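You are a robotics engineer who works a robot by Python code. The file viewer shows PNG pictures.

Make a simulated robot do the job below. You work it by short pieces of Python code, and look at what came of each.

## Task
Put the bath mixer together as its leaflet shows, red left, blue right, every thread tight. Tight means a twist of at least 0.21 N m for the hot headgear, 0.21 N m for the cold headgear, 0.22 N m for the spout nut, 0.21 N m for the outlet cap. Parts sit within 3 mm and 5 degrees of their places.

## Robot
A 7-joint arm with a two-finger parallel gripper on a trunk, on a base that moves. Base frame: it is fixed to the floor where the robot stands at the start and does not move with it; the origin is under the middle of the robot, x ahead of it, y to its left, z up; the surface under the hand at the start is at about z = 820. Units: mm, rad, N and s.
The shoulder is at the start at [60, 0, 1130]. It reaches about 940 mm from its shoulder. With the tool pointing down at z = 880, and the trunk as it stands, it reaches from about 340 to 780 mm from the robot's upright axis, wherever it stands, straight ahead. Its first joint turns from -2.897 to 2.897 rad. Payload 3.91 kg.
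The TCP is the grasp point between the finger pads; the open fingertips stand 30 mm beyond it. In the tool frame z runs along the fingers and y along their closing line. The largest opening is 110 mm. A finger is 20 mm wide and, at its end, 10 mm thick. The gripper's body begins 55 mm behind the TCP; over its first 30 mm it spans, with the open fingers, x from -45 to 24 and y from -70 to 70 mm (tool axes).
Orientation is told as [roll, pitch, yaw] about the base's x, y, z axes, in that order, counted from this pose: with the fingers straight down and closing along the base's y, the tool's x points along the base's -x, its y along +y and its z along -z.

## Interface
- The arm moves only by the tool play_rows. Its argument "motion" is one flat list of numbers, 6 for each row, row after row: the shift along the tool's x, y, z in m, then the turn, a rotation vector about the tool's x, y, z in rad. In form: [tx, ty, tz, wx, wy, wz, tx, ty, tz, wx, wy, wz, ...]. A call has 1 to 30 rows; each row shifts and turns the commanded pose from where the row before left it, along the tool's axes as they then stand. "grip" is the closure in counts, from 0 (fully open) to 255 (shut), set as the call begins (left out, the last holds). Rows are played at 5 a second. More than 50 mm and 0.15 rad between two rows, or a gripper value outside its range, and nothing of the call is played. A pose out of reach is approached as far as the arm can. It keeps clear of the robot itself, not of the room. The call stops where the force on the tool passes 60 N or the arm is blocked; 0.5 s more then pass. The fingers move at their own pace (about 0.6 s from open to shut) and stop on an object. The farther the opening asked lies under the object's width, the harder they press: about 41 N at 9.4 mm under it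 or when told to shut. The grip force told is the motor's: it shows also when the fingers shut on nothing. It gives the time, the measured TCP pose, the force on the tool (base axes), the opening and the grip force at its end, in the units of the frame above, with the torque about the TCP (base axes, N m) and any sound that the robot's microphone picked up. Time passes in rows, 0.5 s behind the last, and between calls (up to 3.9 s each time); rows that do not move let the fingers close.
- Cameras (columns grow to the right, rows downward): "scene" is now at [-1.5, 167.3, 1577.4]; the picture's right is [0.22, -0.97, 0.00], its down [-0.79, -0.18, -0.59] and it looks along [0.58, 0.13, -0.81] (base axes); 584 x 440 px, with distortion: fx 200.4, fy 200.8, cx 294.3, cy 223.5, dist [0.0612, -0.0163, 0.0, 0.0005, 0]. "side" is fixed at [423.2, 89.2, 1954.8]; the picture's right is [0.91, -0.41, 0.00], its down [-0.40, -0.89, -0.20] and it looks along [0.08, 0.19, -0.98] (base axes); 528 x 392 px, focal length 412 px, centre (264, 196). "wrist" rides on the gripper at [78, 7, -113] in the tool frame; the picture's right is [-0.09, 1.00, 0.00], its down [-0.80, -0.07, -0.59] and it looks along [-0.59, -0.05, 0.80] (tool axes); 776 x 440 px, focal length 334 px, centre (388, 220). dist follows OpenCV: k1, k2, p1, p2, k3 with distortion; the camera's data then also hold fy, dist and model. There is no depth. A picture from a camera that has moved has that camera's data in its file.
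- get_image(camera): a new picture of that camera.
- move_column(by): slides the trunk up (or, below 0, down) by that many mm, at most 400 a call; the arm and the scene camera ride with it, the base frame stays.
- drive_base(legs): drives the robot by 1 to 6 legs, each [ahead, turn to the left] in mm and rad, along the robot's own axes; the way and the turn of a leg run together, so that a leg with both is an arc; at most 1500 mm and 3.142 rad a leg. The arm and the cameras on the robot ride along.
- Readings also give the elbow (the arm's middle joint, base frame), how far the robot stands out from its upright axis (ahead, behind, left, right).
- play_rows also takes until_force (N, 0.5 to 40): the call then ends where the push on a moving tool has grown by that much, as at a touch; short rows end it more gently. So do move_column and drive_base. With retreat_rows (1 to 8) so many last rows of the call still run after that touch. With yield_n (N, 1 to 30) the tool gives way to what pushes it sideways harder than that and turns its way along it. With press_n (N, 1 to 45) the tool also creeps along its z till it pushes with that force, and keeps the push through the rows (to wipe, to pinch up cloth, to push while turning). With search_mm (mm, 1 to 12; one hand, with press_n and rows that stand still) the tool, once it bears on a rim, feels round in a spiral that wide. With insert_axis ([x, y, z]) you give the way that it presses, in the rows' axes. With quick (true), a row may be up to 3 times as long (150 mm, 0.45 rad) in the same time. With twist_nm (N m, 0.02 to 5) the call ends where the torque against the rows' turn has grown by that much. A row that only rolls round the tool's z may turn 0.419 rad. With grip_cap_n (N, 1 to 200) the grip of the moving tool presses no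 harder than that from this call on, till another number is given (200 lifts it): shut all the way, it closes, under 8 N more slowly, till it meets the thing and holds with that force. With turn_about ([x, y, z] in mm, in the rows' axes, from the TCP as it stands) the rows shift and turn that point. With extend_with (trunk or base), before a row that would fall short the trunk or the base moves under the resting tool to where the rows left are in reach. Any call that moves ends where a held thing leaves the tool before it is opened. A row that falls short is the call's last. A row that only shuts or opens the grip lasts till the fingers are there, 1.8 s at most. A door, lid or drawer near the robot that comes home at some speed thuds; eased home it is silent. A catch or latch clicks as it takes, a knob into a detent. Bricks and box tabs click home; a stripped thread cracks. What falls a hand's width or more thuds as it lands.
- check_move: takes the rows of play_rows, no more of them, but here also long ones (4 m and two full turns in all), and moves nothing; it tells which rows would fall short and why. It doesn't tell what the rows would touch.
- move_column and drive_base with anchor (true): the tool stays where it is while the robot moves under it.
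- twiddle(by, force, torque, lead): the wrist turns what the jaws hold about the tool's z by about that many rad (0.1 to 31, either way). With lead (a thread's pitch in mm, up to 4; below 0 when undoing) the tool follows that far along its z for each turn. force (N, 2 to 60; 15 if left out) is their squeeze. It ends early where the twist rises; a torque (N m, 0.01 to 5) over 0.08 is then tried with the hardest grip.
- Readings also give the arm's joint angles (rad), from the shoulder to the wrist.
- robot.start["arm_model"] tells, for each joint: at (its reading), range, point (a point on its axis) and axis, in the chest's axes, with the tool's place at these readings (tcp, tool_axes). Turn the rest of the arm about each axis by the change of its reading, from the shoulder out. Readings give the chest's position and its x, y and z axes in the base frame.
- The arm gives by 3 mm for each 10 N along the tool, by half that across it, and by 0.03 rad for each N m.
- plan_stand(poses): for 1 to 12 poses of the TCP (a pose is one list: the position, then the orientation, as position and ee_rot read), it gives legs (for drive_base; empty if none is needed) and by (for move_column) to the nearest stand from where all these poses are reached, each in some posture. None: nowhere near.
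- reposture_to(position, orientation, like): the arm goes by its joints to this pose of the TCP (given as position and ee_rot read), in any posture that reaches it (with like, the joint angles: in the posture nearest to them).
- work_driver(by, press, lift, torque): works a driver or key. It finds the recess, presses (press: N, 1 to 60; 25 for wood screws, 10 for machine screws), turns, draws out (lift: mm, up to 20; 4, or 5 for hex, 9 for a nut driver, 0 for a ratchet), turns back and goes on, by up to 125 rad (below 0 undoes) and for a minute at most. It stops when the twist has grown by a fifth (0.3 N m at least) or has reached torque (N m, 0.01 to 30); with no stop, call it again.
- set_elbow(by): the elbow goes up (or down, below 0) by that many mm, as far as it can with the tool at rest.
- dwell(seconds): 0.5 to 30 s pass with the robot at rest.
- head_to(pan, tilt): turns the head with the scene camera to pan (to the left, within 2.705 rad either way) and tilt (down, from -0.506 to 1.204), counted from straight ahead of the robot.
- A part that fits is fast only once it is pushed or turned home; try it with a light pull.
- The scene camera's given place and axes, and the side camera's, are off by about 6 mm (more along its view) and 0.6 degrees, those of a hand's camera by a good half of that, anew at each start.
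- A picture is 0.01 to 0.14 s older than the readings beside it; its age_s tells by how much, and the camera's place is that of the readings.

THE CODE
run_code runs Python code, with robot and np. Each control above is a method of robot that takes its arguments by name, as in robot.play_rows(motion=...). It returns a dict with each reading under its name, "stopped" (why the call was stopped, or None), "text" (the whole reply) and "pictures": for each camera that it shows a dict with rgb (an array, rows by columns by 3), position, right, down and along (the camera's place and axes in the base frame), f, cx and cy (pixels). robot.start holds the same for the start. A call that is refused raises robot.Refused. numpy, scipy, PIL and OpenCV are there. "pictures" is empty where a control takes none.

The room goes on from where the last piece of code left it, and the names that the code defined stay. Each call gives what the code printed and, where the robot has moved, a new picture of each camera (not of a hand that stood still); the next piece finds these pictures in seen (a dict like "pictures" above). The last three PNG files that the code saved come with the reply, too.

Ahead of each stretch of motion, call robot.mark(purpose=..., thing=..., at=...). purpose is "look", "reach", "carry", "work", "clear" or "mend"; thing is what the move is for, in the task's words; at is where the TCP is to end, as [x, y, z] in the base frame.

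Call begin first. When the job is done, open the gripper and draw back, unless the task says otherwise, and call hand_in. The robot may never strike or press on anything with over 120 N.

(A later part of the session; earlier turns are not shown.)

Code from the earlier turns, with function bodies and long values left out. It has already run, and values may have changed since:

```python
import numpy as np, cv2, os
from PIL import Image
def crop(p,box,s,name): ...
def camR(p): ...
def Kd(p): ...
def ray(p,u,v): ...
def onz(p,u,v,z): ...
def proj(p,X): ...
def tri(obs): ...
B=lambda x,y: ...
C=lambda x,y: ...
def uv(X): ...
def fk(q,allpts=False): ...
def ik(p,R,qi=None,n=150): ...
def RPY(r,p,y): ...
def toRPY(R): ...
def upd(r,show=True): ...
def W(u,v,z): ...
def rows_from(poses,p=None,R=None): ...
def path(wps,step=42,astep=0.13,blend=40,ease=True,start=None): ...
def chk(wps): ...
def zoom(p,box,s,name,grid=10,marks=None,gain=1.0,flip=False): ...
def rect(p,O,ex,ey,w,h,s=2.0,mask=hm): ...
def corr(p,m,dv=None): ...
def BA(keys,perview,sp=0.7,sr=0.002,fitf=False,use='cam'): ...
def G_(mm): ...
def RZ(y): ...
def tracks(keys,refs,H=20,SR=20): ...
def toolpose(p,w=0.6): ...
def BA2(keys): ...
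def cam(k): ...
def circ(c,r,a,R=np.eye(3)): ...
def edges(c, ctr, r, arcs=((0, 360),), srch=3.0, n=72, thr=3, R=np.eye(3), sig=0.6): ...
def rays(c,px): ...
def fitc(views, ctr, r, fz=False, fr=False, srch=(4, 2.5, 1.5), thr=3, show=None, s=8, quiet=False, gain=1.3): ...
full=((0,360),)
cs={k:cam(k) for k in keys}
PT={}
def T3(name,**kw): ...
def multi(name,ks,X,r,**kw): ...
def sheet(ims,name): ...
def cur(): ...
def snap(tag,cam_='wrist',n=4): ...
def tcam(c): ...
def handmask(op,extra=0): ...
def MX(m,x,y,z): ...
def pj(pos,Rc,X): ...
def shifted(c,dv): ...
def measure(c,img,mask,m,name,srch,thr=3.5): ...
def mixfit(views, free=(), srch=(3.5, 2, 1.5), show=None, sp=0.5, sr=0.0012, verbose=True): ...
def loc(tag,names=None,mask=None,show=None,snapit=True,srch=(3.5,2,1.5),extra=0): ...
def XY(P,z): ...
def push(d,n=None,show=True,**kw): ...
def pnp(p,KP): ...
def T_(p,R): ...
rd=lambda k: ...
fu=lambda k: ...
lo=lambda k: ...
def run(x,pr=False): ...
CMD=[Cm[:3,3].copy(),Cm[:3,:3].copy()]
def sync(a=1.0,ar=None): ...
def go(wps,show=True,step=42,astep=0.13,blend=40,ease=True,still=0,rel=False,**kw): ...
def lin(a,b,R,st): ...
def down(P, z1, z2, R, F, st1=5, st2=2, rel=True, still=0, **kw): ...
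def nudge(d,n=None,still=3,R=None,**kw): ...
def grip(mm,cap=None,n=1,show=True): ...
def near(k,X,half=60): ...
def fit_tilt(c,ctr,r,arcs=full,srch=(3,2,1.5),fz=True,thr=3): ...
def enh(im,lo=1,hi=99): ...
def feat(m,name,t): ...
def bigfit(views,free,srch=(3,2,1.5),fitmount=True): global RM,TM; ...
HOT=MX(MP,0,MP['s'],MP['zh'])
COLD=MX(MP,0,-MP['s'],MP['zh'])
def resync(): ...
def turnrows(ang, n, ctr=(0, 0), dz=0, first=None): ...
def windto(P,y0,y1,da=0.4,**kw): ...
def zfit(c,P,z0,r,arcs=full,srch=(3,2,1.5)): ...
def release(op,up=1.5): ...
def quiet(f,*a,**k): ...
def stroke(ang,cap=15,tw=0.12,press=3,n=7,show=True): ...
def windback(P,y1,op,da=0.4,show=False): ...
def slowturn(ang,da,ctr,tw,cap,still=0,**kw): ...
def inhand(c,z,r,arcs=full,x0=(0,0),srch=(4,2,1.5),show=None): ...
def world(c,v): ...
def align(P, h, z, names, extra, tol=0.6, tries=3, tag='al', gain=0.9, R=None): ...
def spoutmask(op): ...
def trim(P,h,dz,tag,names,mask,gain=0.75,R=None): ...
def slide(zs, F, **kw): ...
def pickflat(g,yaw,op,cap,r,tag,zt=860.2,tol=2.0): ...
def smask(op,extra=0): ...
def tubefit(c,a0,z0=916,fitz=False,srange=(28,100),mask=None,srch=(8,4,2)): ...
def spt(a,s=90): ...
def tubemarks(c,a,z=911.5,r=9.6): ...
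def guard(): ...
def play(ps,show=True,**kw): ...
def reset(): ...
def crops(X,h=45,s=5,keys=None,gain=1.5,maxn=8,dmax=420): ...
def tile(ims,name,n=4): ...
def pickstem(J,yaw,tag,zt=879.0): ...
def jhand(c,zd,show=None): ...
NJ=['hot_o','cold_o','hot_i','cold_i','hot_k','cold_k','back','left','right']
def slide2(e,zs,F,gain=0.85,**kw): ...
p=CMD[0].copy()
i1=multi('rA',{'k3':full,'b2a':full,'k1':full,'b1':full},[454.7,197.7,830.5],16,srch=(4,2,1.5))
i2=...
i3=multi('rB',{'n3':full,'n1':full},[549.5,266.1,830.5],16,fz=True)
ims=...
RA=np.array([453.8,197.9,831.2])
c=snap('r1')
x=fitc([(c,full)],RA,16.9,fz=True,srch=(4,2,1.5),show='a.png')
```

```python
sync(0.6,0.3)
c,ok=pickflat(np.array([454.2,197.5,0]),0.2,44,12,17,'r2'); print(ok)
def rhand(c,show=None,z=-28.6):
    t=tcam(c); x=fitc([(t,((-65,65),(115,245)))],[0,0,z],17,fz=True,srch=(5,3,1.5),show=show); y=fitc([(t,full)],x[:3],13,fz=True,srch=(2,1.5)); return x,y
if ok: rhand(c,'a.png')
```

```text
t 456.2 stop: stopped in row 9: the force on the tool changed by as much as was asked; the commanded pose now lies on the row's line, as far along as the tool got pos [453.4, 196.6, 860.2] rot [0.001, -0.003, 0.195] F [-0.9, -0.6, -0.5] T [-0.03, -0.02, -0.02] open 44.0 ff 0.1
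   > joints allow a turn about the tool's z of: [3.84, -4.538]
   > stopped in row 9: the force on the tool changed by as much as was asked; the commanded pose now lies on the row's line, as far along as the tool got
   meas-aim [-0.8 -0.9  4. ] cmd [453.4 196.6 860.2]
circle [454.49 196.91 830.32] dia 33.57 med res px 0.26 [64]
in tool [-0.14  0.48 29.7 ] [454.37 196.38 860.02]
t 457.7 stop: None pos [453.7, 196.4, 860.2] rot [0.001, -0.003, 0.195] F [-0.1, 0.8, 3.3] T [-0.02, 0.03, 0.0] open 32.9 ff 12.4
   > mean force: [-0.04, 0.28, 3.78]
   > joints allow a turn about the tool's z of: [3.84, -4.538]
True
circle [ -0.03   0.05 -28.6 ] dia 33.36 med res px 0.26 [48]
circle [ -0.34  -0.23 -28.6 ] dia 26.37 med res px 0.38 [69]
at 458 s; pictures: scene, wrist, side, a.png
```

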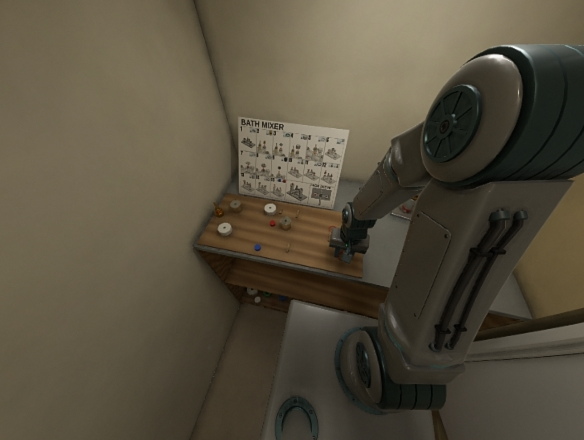

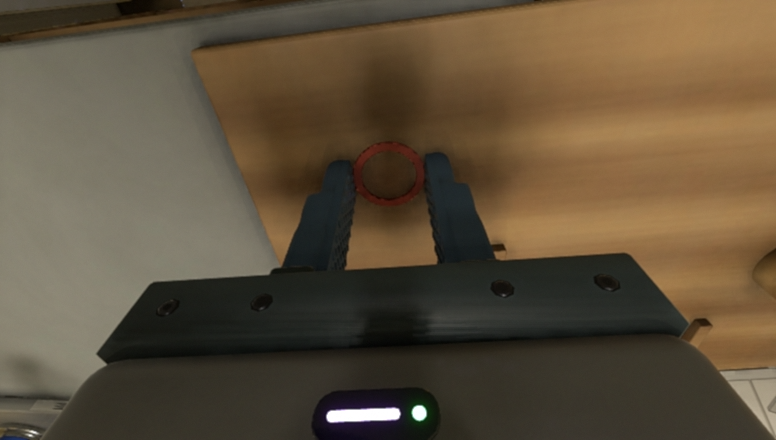

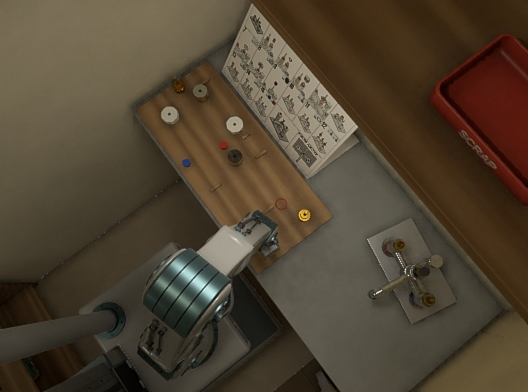

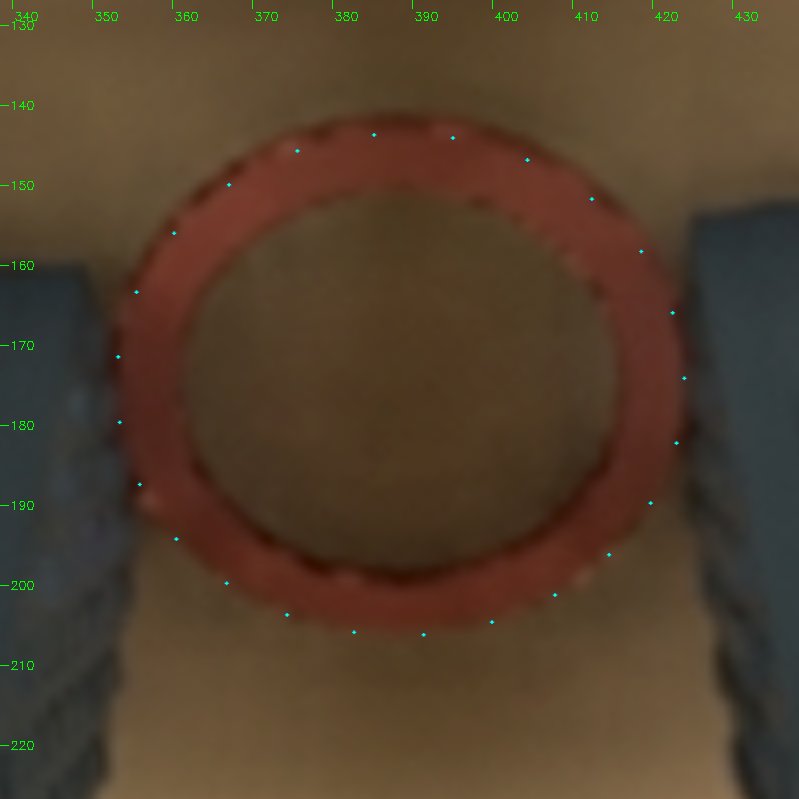

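```python
robot.mark(purpose='carry',thing='first red ring',at=[float(COLD[0]),float(COLD[1]),928.5])
p=CMD[0].copy()
r=go([(p+[0,0,40],RZ(0.2)),(np.array([490,160,960.]),RZ(0.18)),(np.array([715,-110,990.]),RZ(0.1)),(XY(COLD,982),RZ(0.1)),(XY(COLD,962),RZ(0.1))],blend=22)
mr=handmask(33); 
t=tcam({'rgb':None}); 
def ringmask(h,ro=18.5,ri=11.5,op=33):
    m=handmask(op); t=tcam({'rgb':None}); k=np.zeros_like(m); a=np.arange(32)*np.pi/16
    cv2.fillPoly(k,[proj(t,circ(h,ro,a)).astype(np.int32)],1); cv2.fillPoly(k,[proj(t,circ(h,ri,a)).astype(np.int32)],0); return m|k
c=snap('r3'); x,y=rhand(c,'a.png'); hr=np.array([(x[0]+y[0])/2,(x[1]+y[1])/2,-30.5]); mr=ringmask([hr[0],hr[1],-29.5])
c=loc('r3',names=NJ,mask=mr,snapit=False,show='b.png'); print(hr,world(c,hr)-COLD)
```

```text
t 461.1 stop: None pos [776.7, -119.6, 961.5] rot [0.0, 0.006, 0.107] F [-0.1, -0.6, 0.5] T [0.01, 0.01, 0.01] open 32.9 ff 12.2
   > joints allow a turn about the tool's z of: [3.84, -3.142]
   meas-aim [ 1.97  0.16 -0.5 ] [-0.62  5.97  7.  ] q [0.408, 0.757, -0.169, 1.26, 0.126, 1.138, -0.464]
circle [ -0.74   0.08 -28.6 ] dia 33.8 med res px 0.25 [53]
circle [ -0.72   0.14 -28.6 ] dia 25.57 med res px 0.23 [72]
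n 341 med px 0.28
   r3 [ 0.47  0.69 -0.1  -0.7   0.12  0.32]
   tcp [ 777.24 -118.88  961.69] rpy mrad [  0.3    6.51 106.18]
[ -0.73   0.11 -30.5 ] [ 1.58  0.9  24.39]
at 461 s; pictures: scene, wrist, side, a.png, b.png
```

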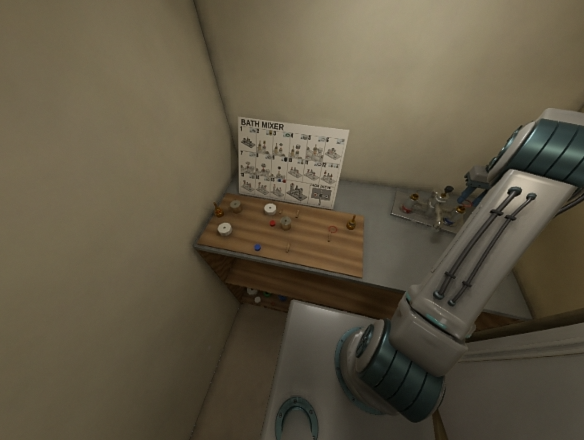

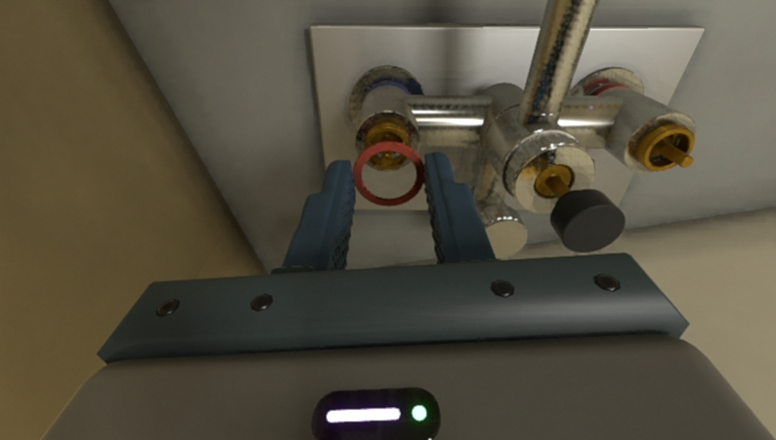

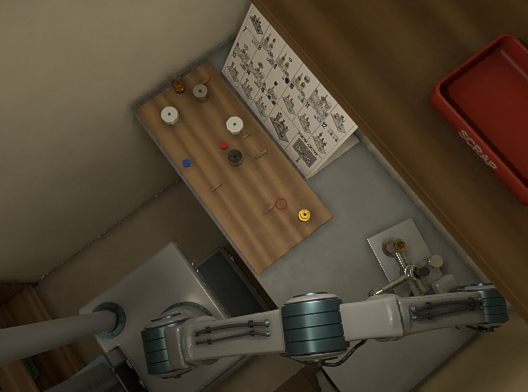

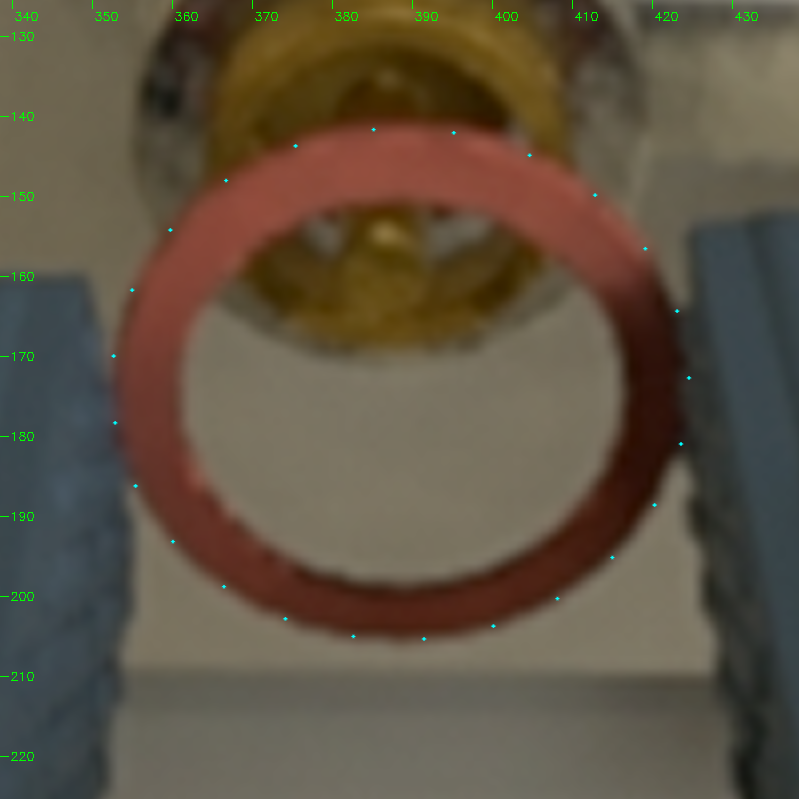

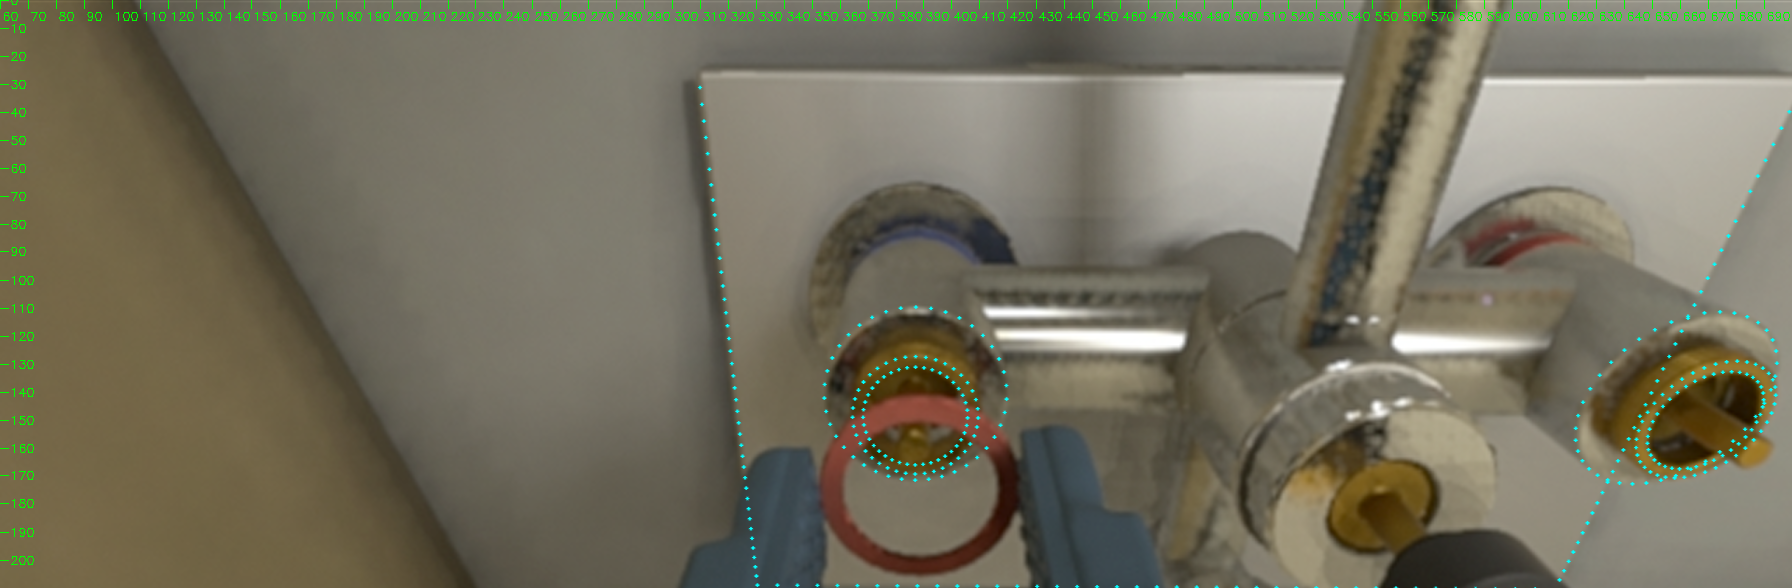

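```python
hr=np.array([-0.2,0.1,-30.5]); sync(0,0.6)
c,e=trim(COLD,hr,-21.5,'r4',NJ,mr,gain=0.75,R=RZ(0.1)); zoom(c,(338,120,438,220),8,'a.png',gain=1.3)
```

```text
off [-0.41  0.41  2.27] tcp [ 774.45 -119.53  939.57] F [-0.4, -0.2, 0.0] rpy [ 2.82 -2.75 97.3 ]
at 463 s; pictures: scene, wrist, side, a.png
```

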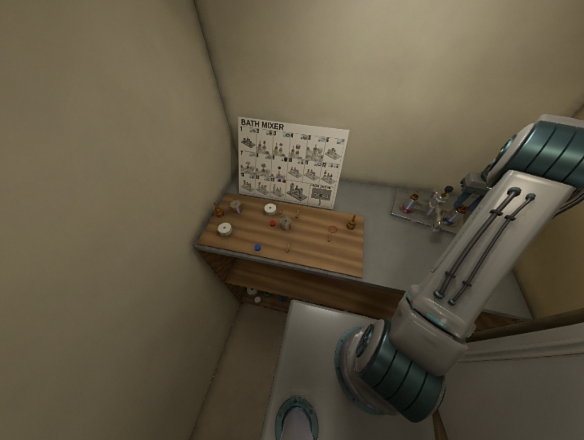

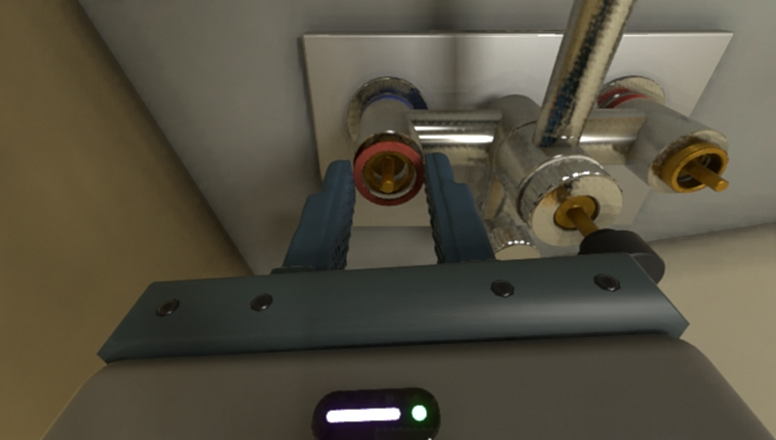

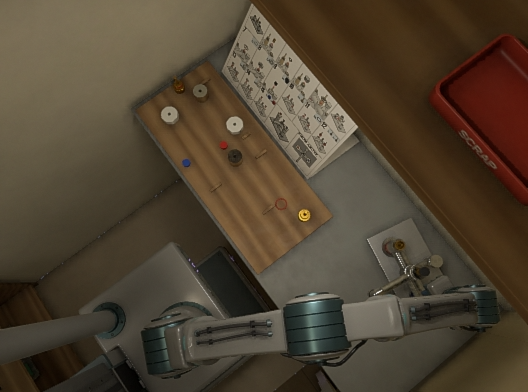

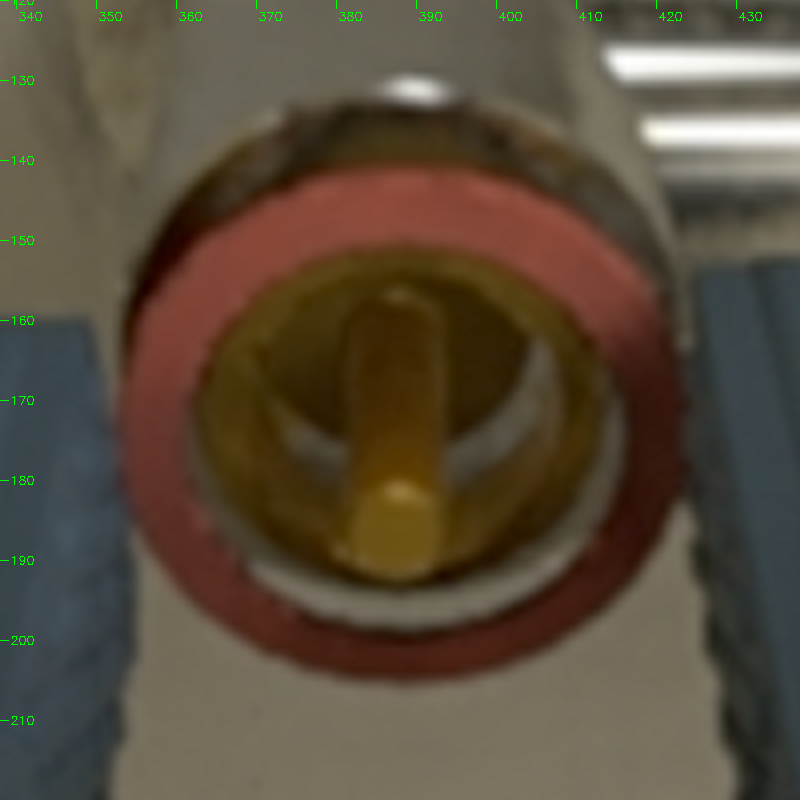

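```python
r=slide2(e,[(935,1.2),(930,1.7),(925.5,1.2)],2.5,gain=0.6)
c=loc('r5',names=NJ,mask=mr); print(world(c,hr)-COLD); rhand(c,'a.png')
```

```text
t 465.9 stop: stopped in row 11: the force on the tool changed by as much as was asked; the commanded pose now lies on the row's line, as far along as the tool got pos [774.8, -120.8, 930.1] rot [0.001, -0.004, 0.098] F [0.9, -0.1, 0.8] T [0.0, -0.03, -0.01] open 32.9 ff 11.5
   > joints allow a turn about the tool's z of: [4.014, -3.142]
   > stopped in row 11: the force on the tool changed by as much as was asked; the commanded pose now lies on the row's line, as far along as the tool got
n 298 med px 0.23
   r5 [-0.32  0.37 -0.52  1.62  0.5  -0.95]
   tcp [ 774.39 -120.2   929.69] rpy mrad [ 2.23 -3.52 96.85]
[-0.44 -0.28 -7.61]
circle [ -0.84   0.27 -28.6 ] dia 34.25 med res px 0.23 [51]
circle [ -0.51   0.22 -28.6 ] dia 25.93 med res px 0.26 [52]
at 466 s; pictures: scene, wrist, side, a.png
```

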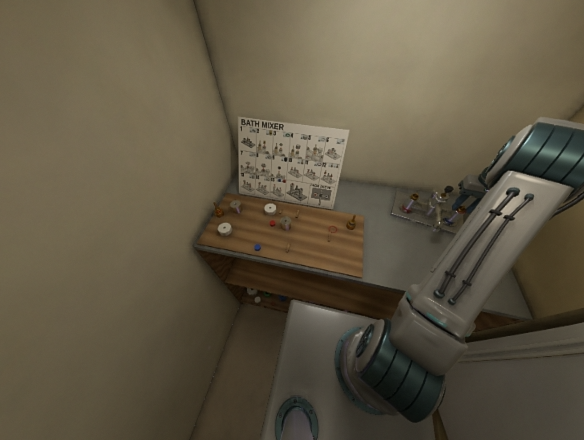

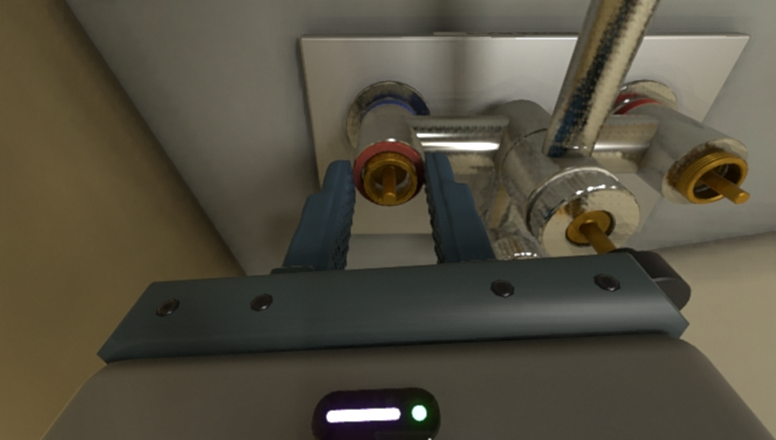

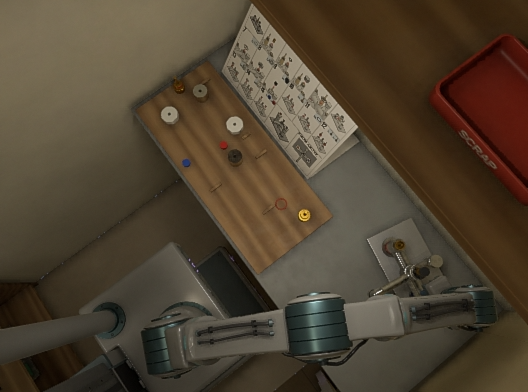

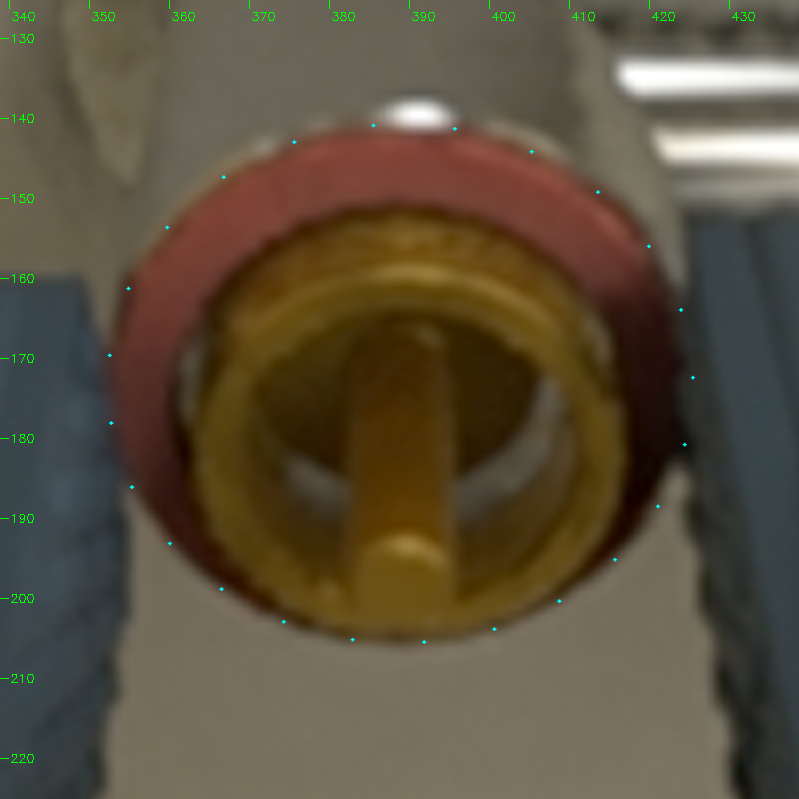

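```python
CMD[0]=cur()[0]; sync(0,0.6)
robot.mark(purpose='clear',thing='first red ring',at=[float(COLD[0]),float(COLD[1]),970])
nudge([0,0,0.3],n=1,still=0,grip=G_(43),show=False)
p=CMD[0].copy(); r=go([(p+[0,0,40],RZ(0.1))],step=20,grip=G_(44))
c=loc('r6',names=[n for n in NJ if n!='cold_k'],mask=handmask(44))
x=fitc([(c,((120,240),(-110,-70),(70,110)))],XY(COLD,900.5),17,fz=True,srch=(3,2,1.5),show='b.png'); print(x[:3]-COLD)
tile(crops(np.array([592.8,207.6,860.]),h=90,s=3)+crops(np.array([423.7,707.7,860.]),h=90,s=3,maxn=8),'a.png',3)
```

```text
t 467.6 stop: None pos [774.7, -119.5, 970.3] rot [0.001, -0.004, 0.098] F [0.6, 0.5, 0.0] T [0.03, 0.0, 0.0] open 43.3 ff 0.1
   > joints allow a turn about the tool's z of: [3.84, -3.142]
   meas-aim [0.31 0.7  0.31] [ 1.39 -3.88 -2.  ] q [0.414, 0.737, -0.168, 1.271, 0.127, 1.14, -0.461]
n 357 med px 0.21
   r6 [ 0.33  0.17  0.07  1.42  1.07 -0.43]
   tcp [ 774.27 -119.73  970.46] rpy mrad [ 2.98 -3.72 97.79]
circle [ 774.23 -120.15  900.5 ] dia 34.06 med res px 0.11 [39]
[-0.5  -0.38 -6.3 ]
[('n3', 181), ('n1', 204), ('w1', 402), ('n19', 406)]
[('c2', 207), ('c3', 207), ('c1', 229), ('j8', 255)]
at 468 s; pictures: scene, wrist, side, b.png, a.png
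```

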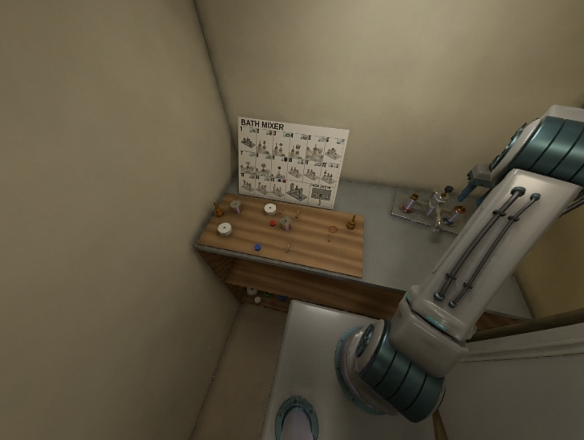

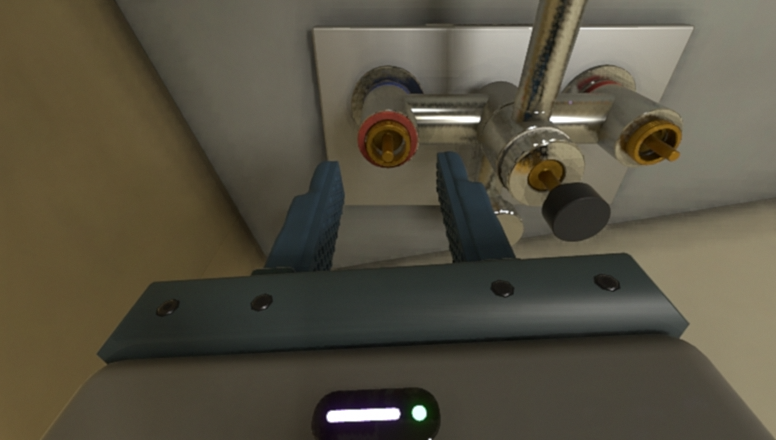

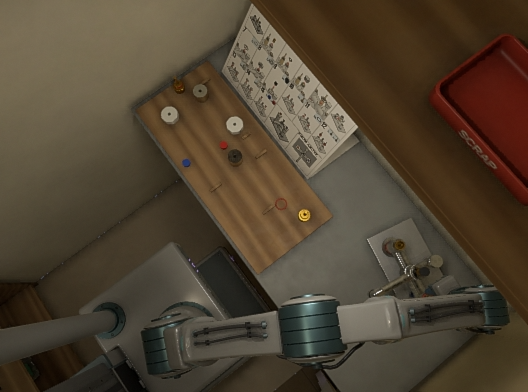

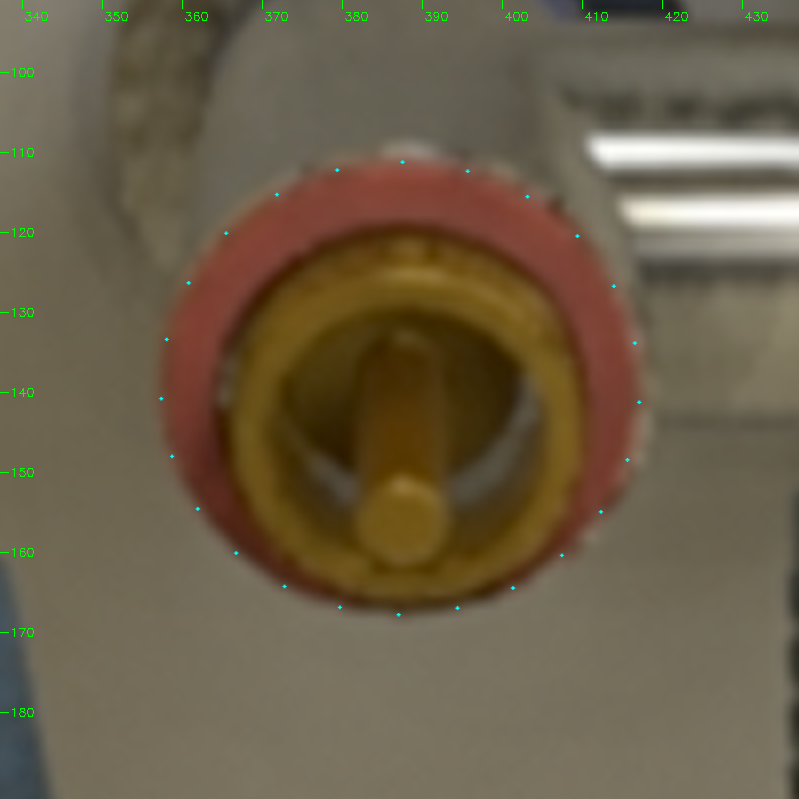

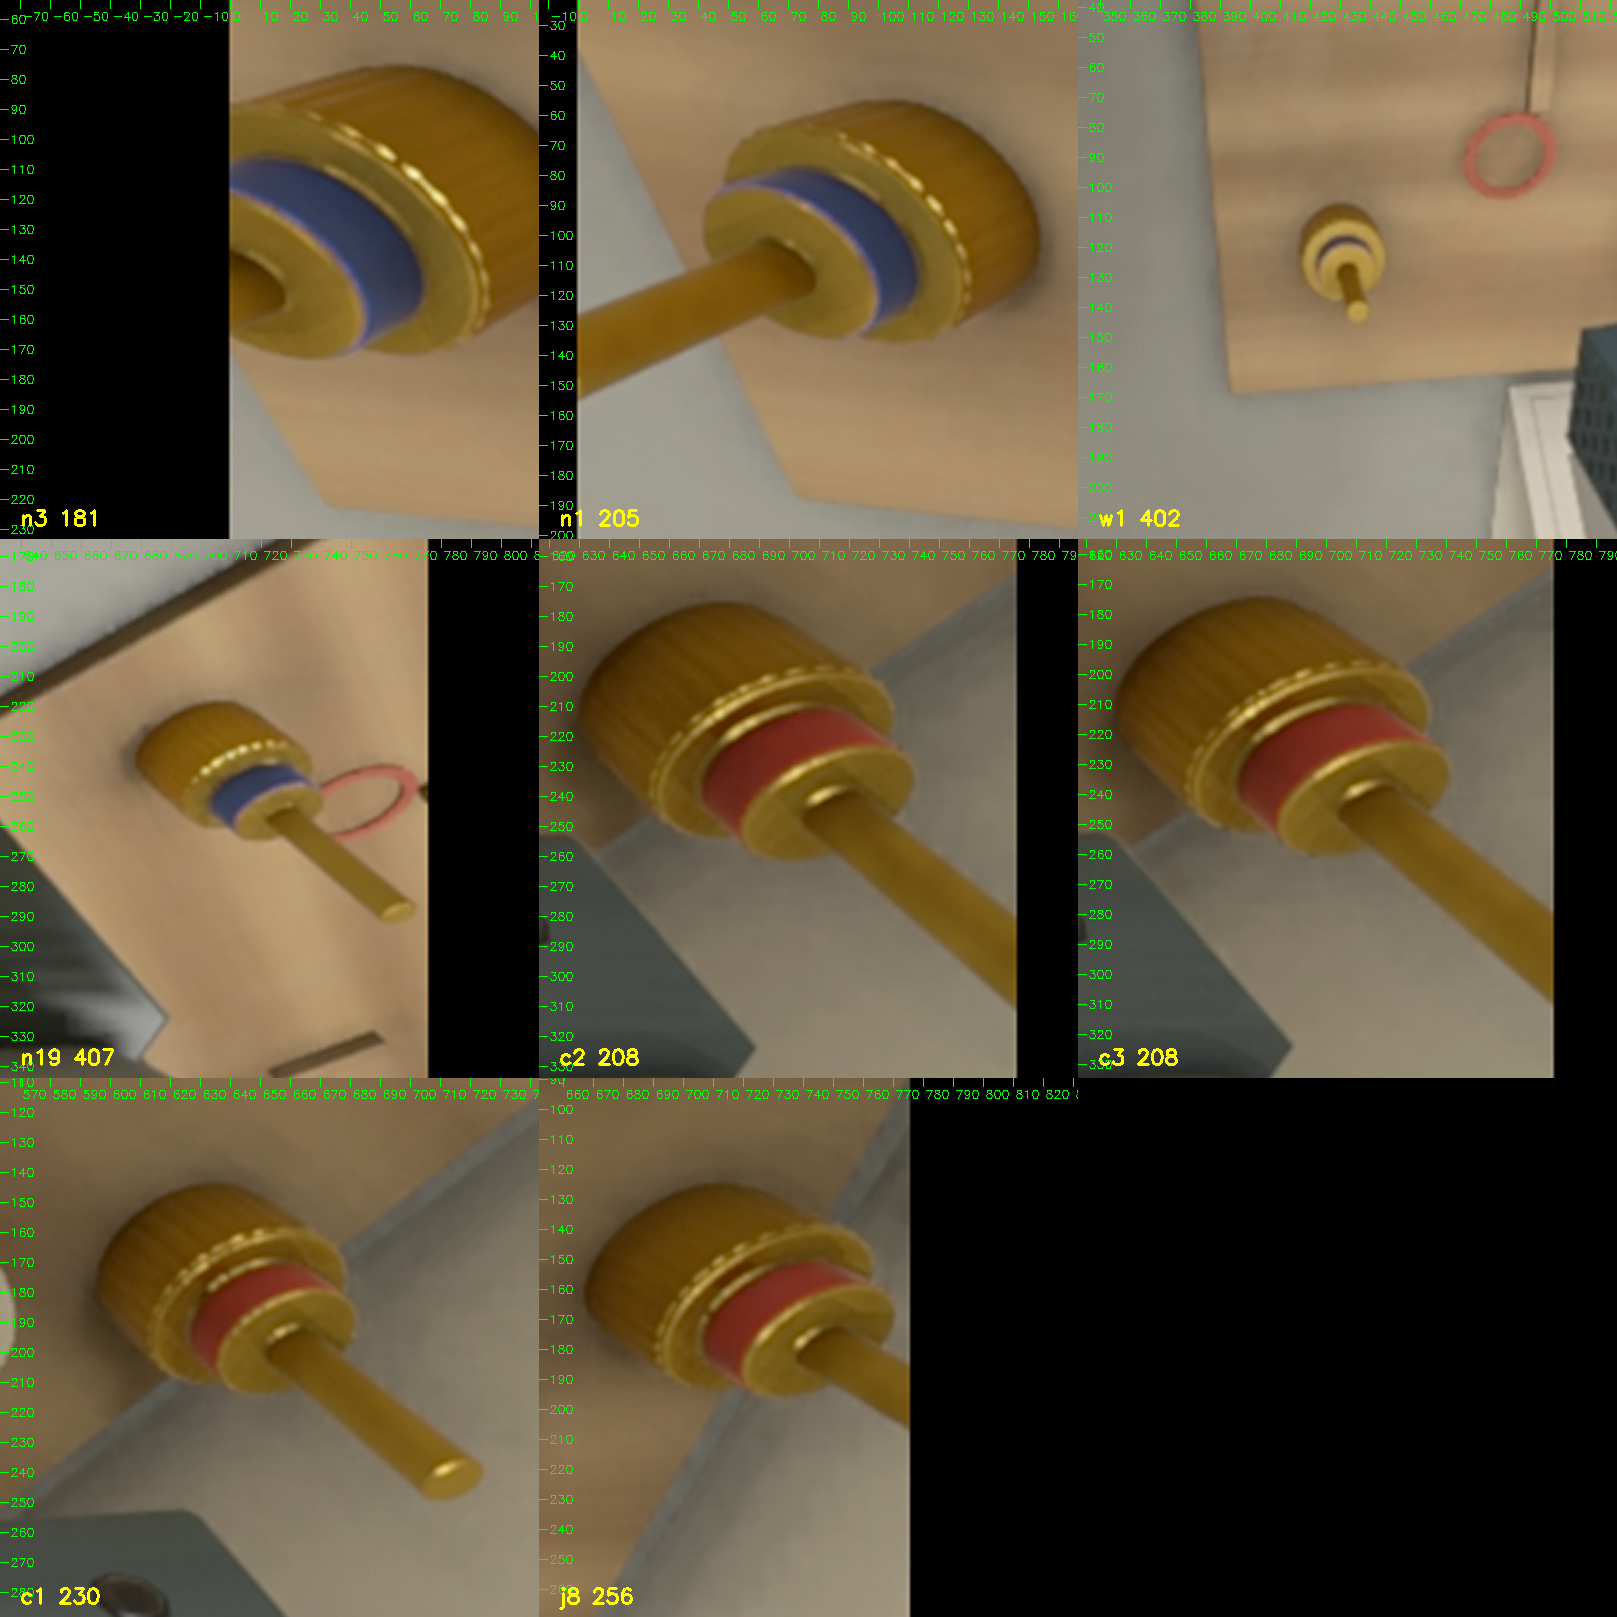

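```python
a=T3('R spindle top',w1=(432.8,141.0),n19=(765.7,288.8))
b=T3('R band top',w1=(429.5,127.0),n19=(725.8,254.7),n1=(70.5,107.5))
i1=multi('hgRband',{'w1':full,'n19':full,'n1':full},b,11.5)
b=PT['hgRband'][:3]
i2=multi('hgRbase',{'w1':full,'n19':full,'n1':full},b-[0,0,9],17)
d=T3('L band top',c1=(659,196),c2=(713,246),j8=(739,177))
i3=multi('hgLband',{'c1':full,'c2':full,'j8':full},d,11.5)
d=PT['hgLband'][:3]
i4=multi('hgLbase',{'c1':full,'c2':full,'j8':full},d-[0,0,9],17)
sheet([i1,i2,i3,i4],'a.png')
print(uv(d)); 
for z in (890,895,900,905): print(z,proj(cs['c1'],XY(d,z)))
```

```text
R spindle top [593.14 203.79 900.94] [623.79  65.07] [0.86 0.86]
R band top [592.  205.2 861.5] [622.99  66.7 ] [1.44 1.36 1.16]
hgRband: circle [591.92 206.84 861.91] dia 21.84 med res px 0.51 [43, 60, 60]
hgRbase: circle [592.32 206.66 851.7 ] dia 31.54 med res px 0.26 [67, 49, 37]
L band top [422.27 704.68 862.56] [570.03 591.57] [0.74 1.61 1.83]
hgLband: circle [421.99 706.68 861.33] dia 22.27 med res px 0.39 [62, 58, 60]
hgLbase: circle [422.12 706.52 851.24] dia 31.14 med res px 0.29 [51, 58, 58]
[570.21 593.58]
890 [697.82 229.97]
895 [706.12 236.79]
900 [714.88 244.  ]
905 [724.13 251.6 ]
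at 468 s; pictures: t.png, a.png
```

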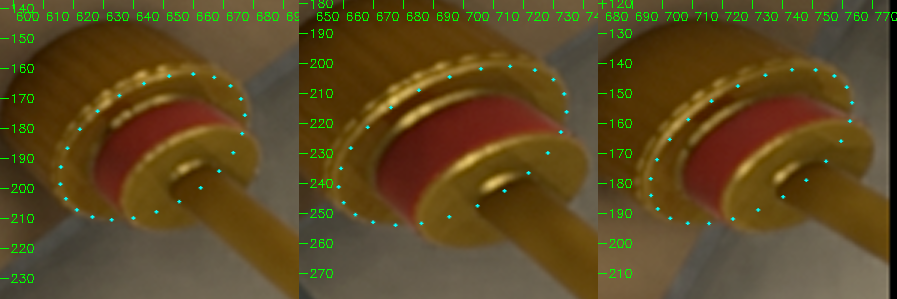

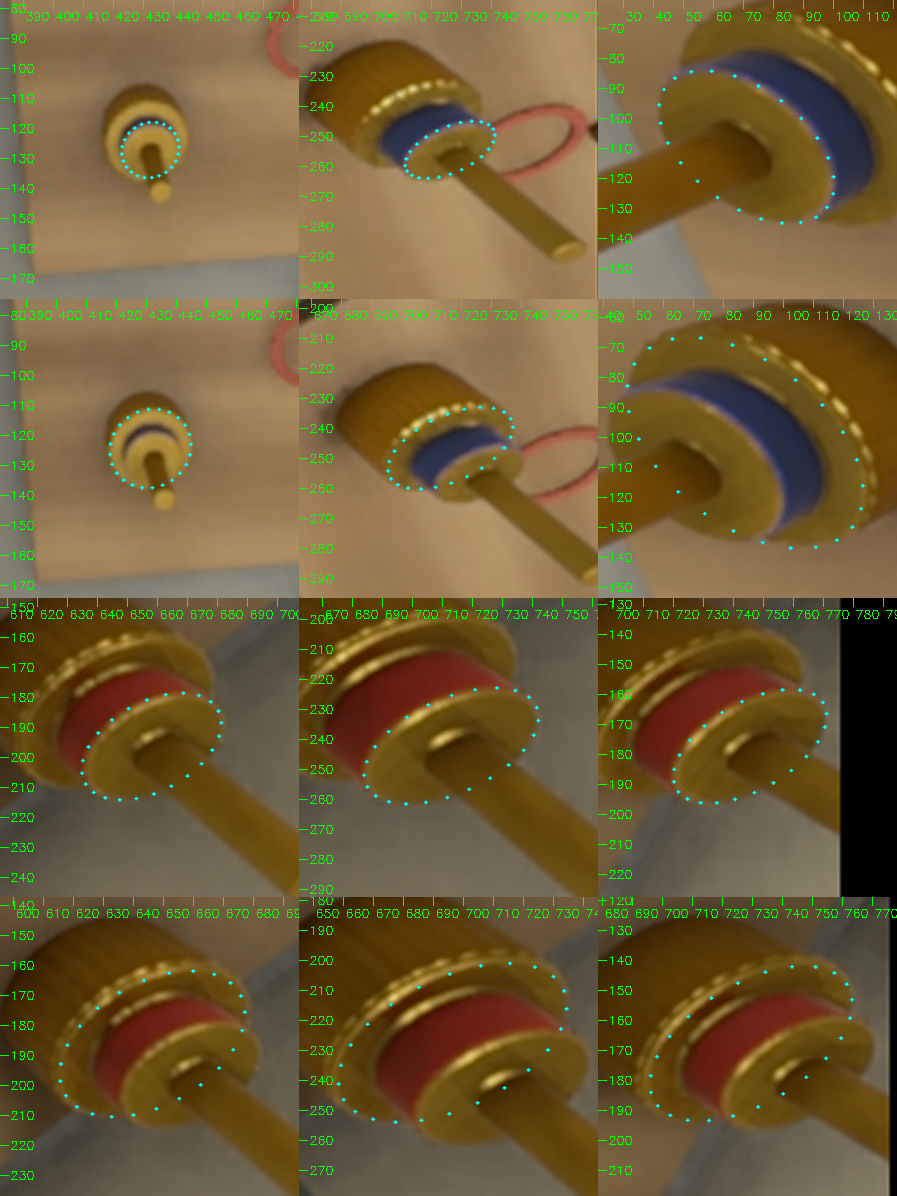

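```python
RB=np.array([549.4,266.1,831.2])
robot.mark(purpose='reach',thing='second red ring',at=[549.4,266.1,860])
r=go([(np.array([715,-105,985.]),RZ(0.12)),(np.array([548,255,965.]),RZ(0.2)),(XY(RB,930),RZ(0.2)),(XY(RB,879),RZ(0.2))],blend=22,grip=G_(46))
c=snap('r7'); x=fitc([(c,full)],RB,16.9,fz=True,srch=(4,2,1.5),show='a.png'); y=fitc([(c,full)],x[:3],13,fz=True,srch=(2,1.5))
```

```text
t 471.1 stop: None pos [548.5, 267.5, 876.2] rot [-0.006, -0.004, 0.198] F [-0.7, -0.1, 0.6] T [-0.01, -0.01, 0.02] open 45.6 ff 0.0
   > joints allow a turn about the tool's z of: [3.665, -4.363]
   meas-aim [-0.9  1.4 -2.8] [-5.09 -5.11 -2.01] q [-0.298, 0.461, 0.007, 2.108, -0.017, 0.571, 0.349]
circle [549.26 265.   831.2 ] dia 34.46 med res px 0.2 [67]
circle [549.88 265.   831.2 ] dia 26.65 med res px 0.21 [72]
at 471 s; pictures: scene, wrist, side, a.png
```

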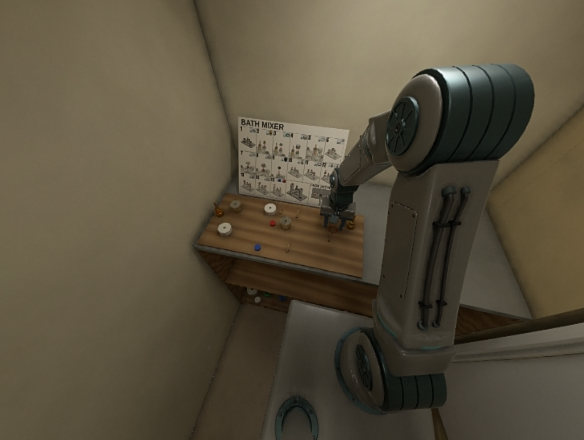

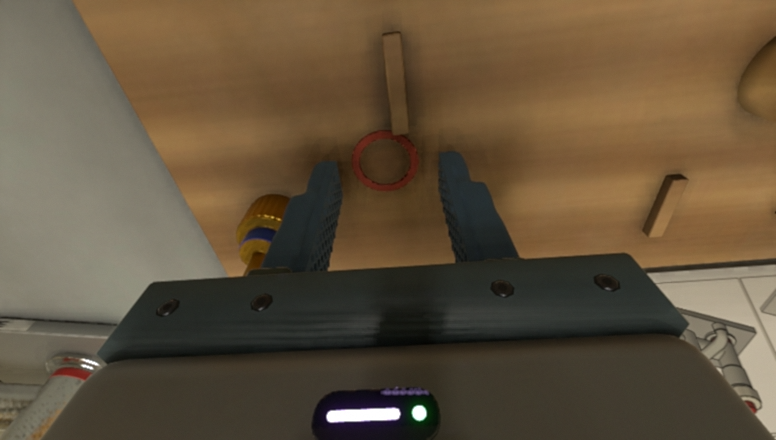

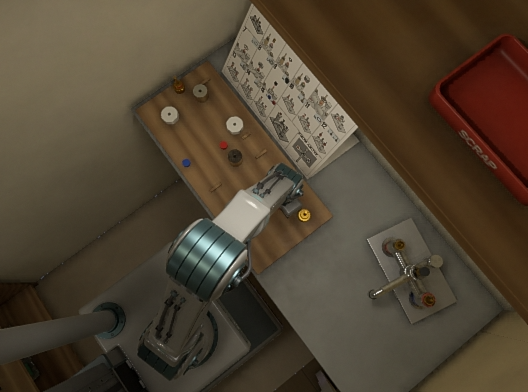

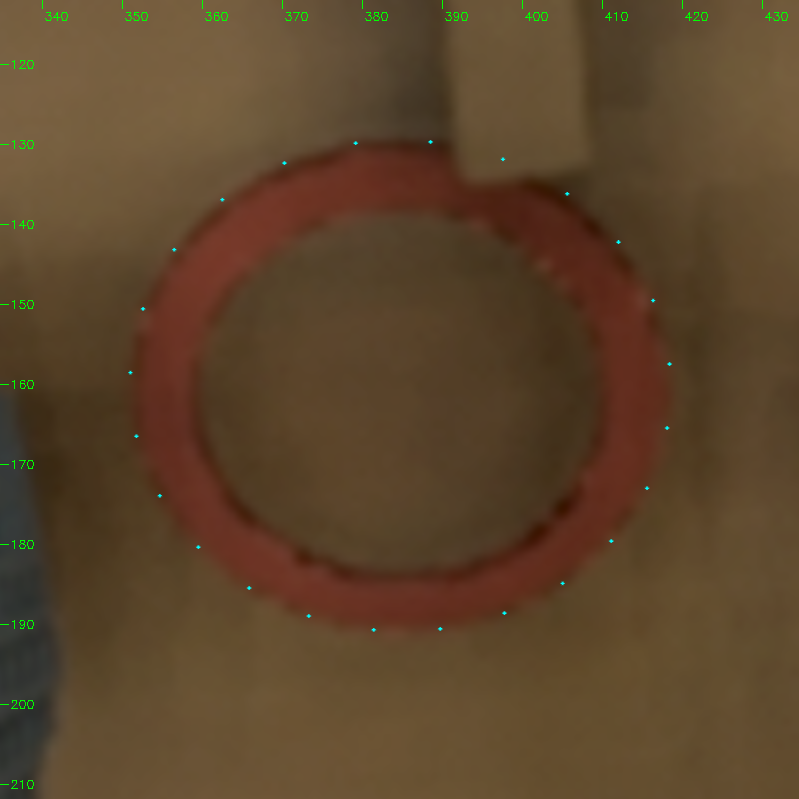

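```python
sync(0.6,0.6)
c,ok=pickflat(np.array([549.9,265.1,0]),0.2,44,12,17,'r8'); print(ok)
if ok: rhand(c,'a.png')
```

```text
t 473.6 stop: stopped in row 9: the force on the tool changed by as much as was asked; the commanded pose now lies on the row's line, as far along as the tool got pos [550.7, 263.0, 859.3] rot [0.0, -0.004, 0.2] F [0.6, -0.3, 0.3] T [0.02, 0.04, 0.0] open 44.1 ff 0.0
   > joints allow a turn about the tool's z of: [3.665, -4.363]
   > stopped in row 9: the force on the tool changed by as much as was asked; the commanded pose now lies on the row's line, as far along as the tool got
   meas-aim [ 0.8 -2.1  3.1] cmd [550.7 263.  859.3]
circle [549.37 265.12 829.76] dia 34.49 med res px 0.22 [63]
in tool [ 0.74  0.51 29.7 ] [550.13 264.76 859.46]
t 475.1 stop: None pos [550.7, 263.0, 859.3] rot [0.0, -0.004, 0.2] F [-0.3, -0.3, 3.4] T [0.0, 0.02, 0.02] open 33.2 ff 11.7
   > mean force: [-0.38, -0.81, 3.68]
   > joints allow a turn about the tool's z of: [3.665, -4.363]
True
circle [  0.66   0.02 -28.6 ] dia 33.32 med res px 0.27 [48]
circle [  0.47   0.29 -28.6 ] dia 26.31 med res px 0.37 [66]
at 475 s; pictures: scene, wrist, side, a.png
```

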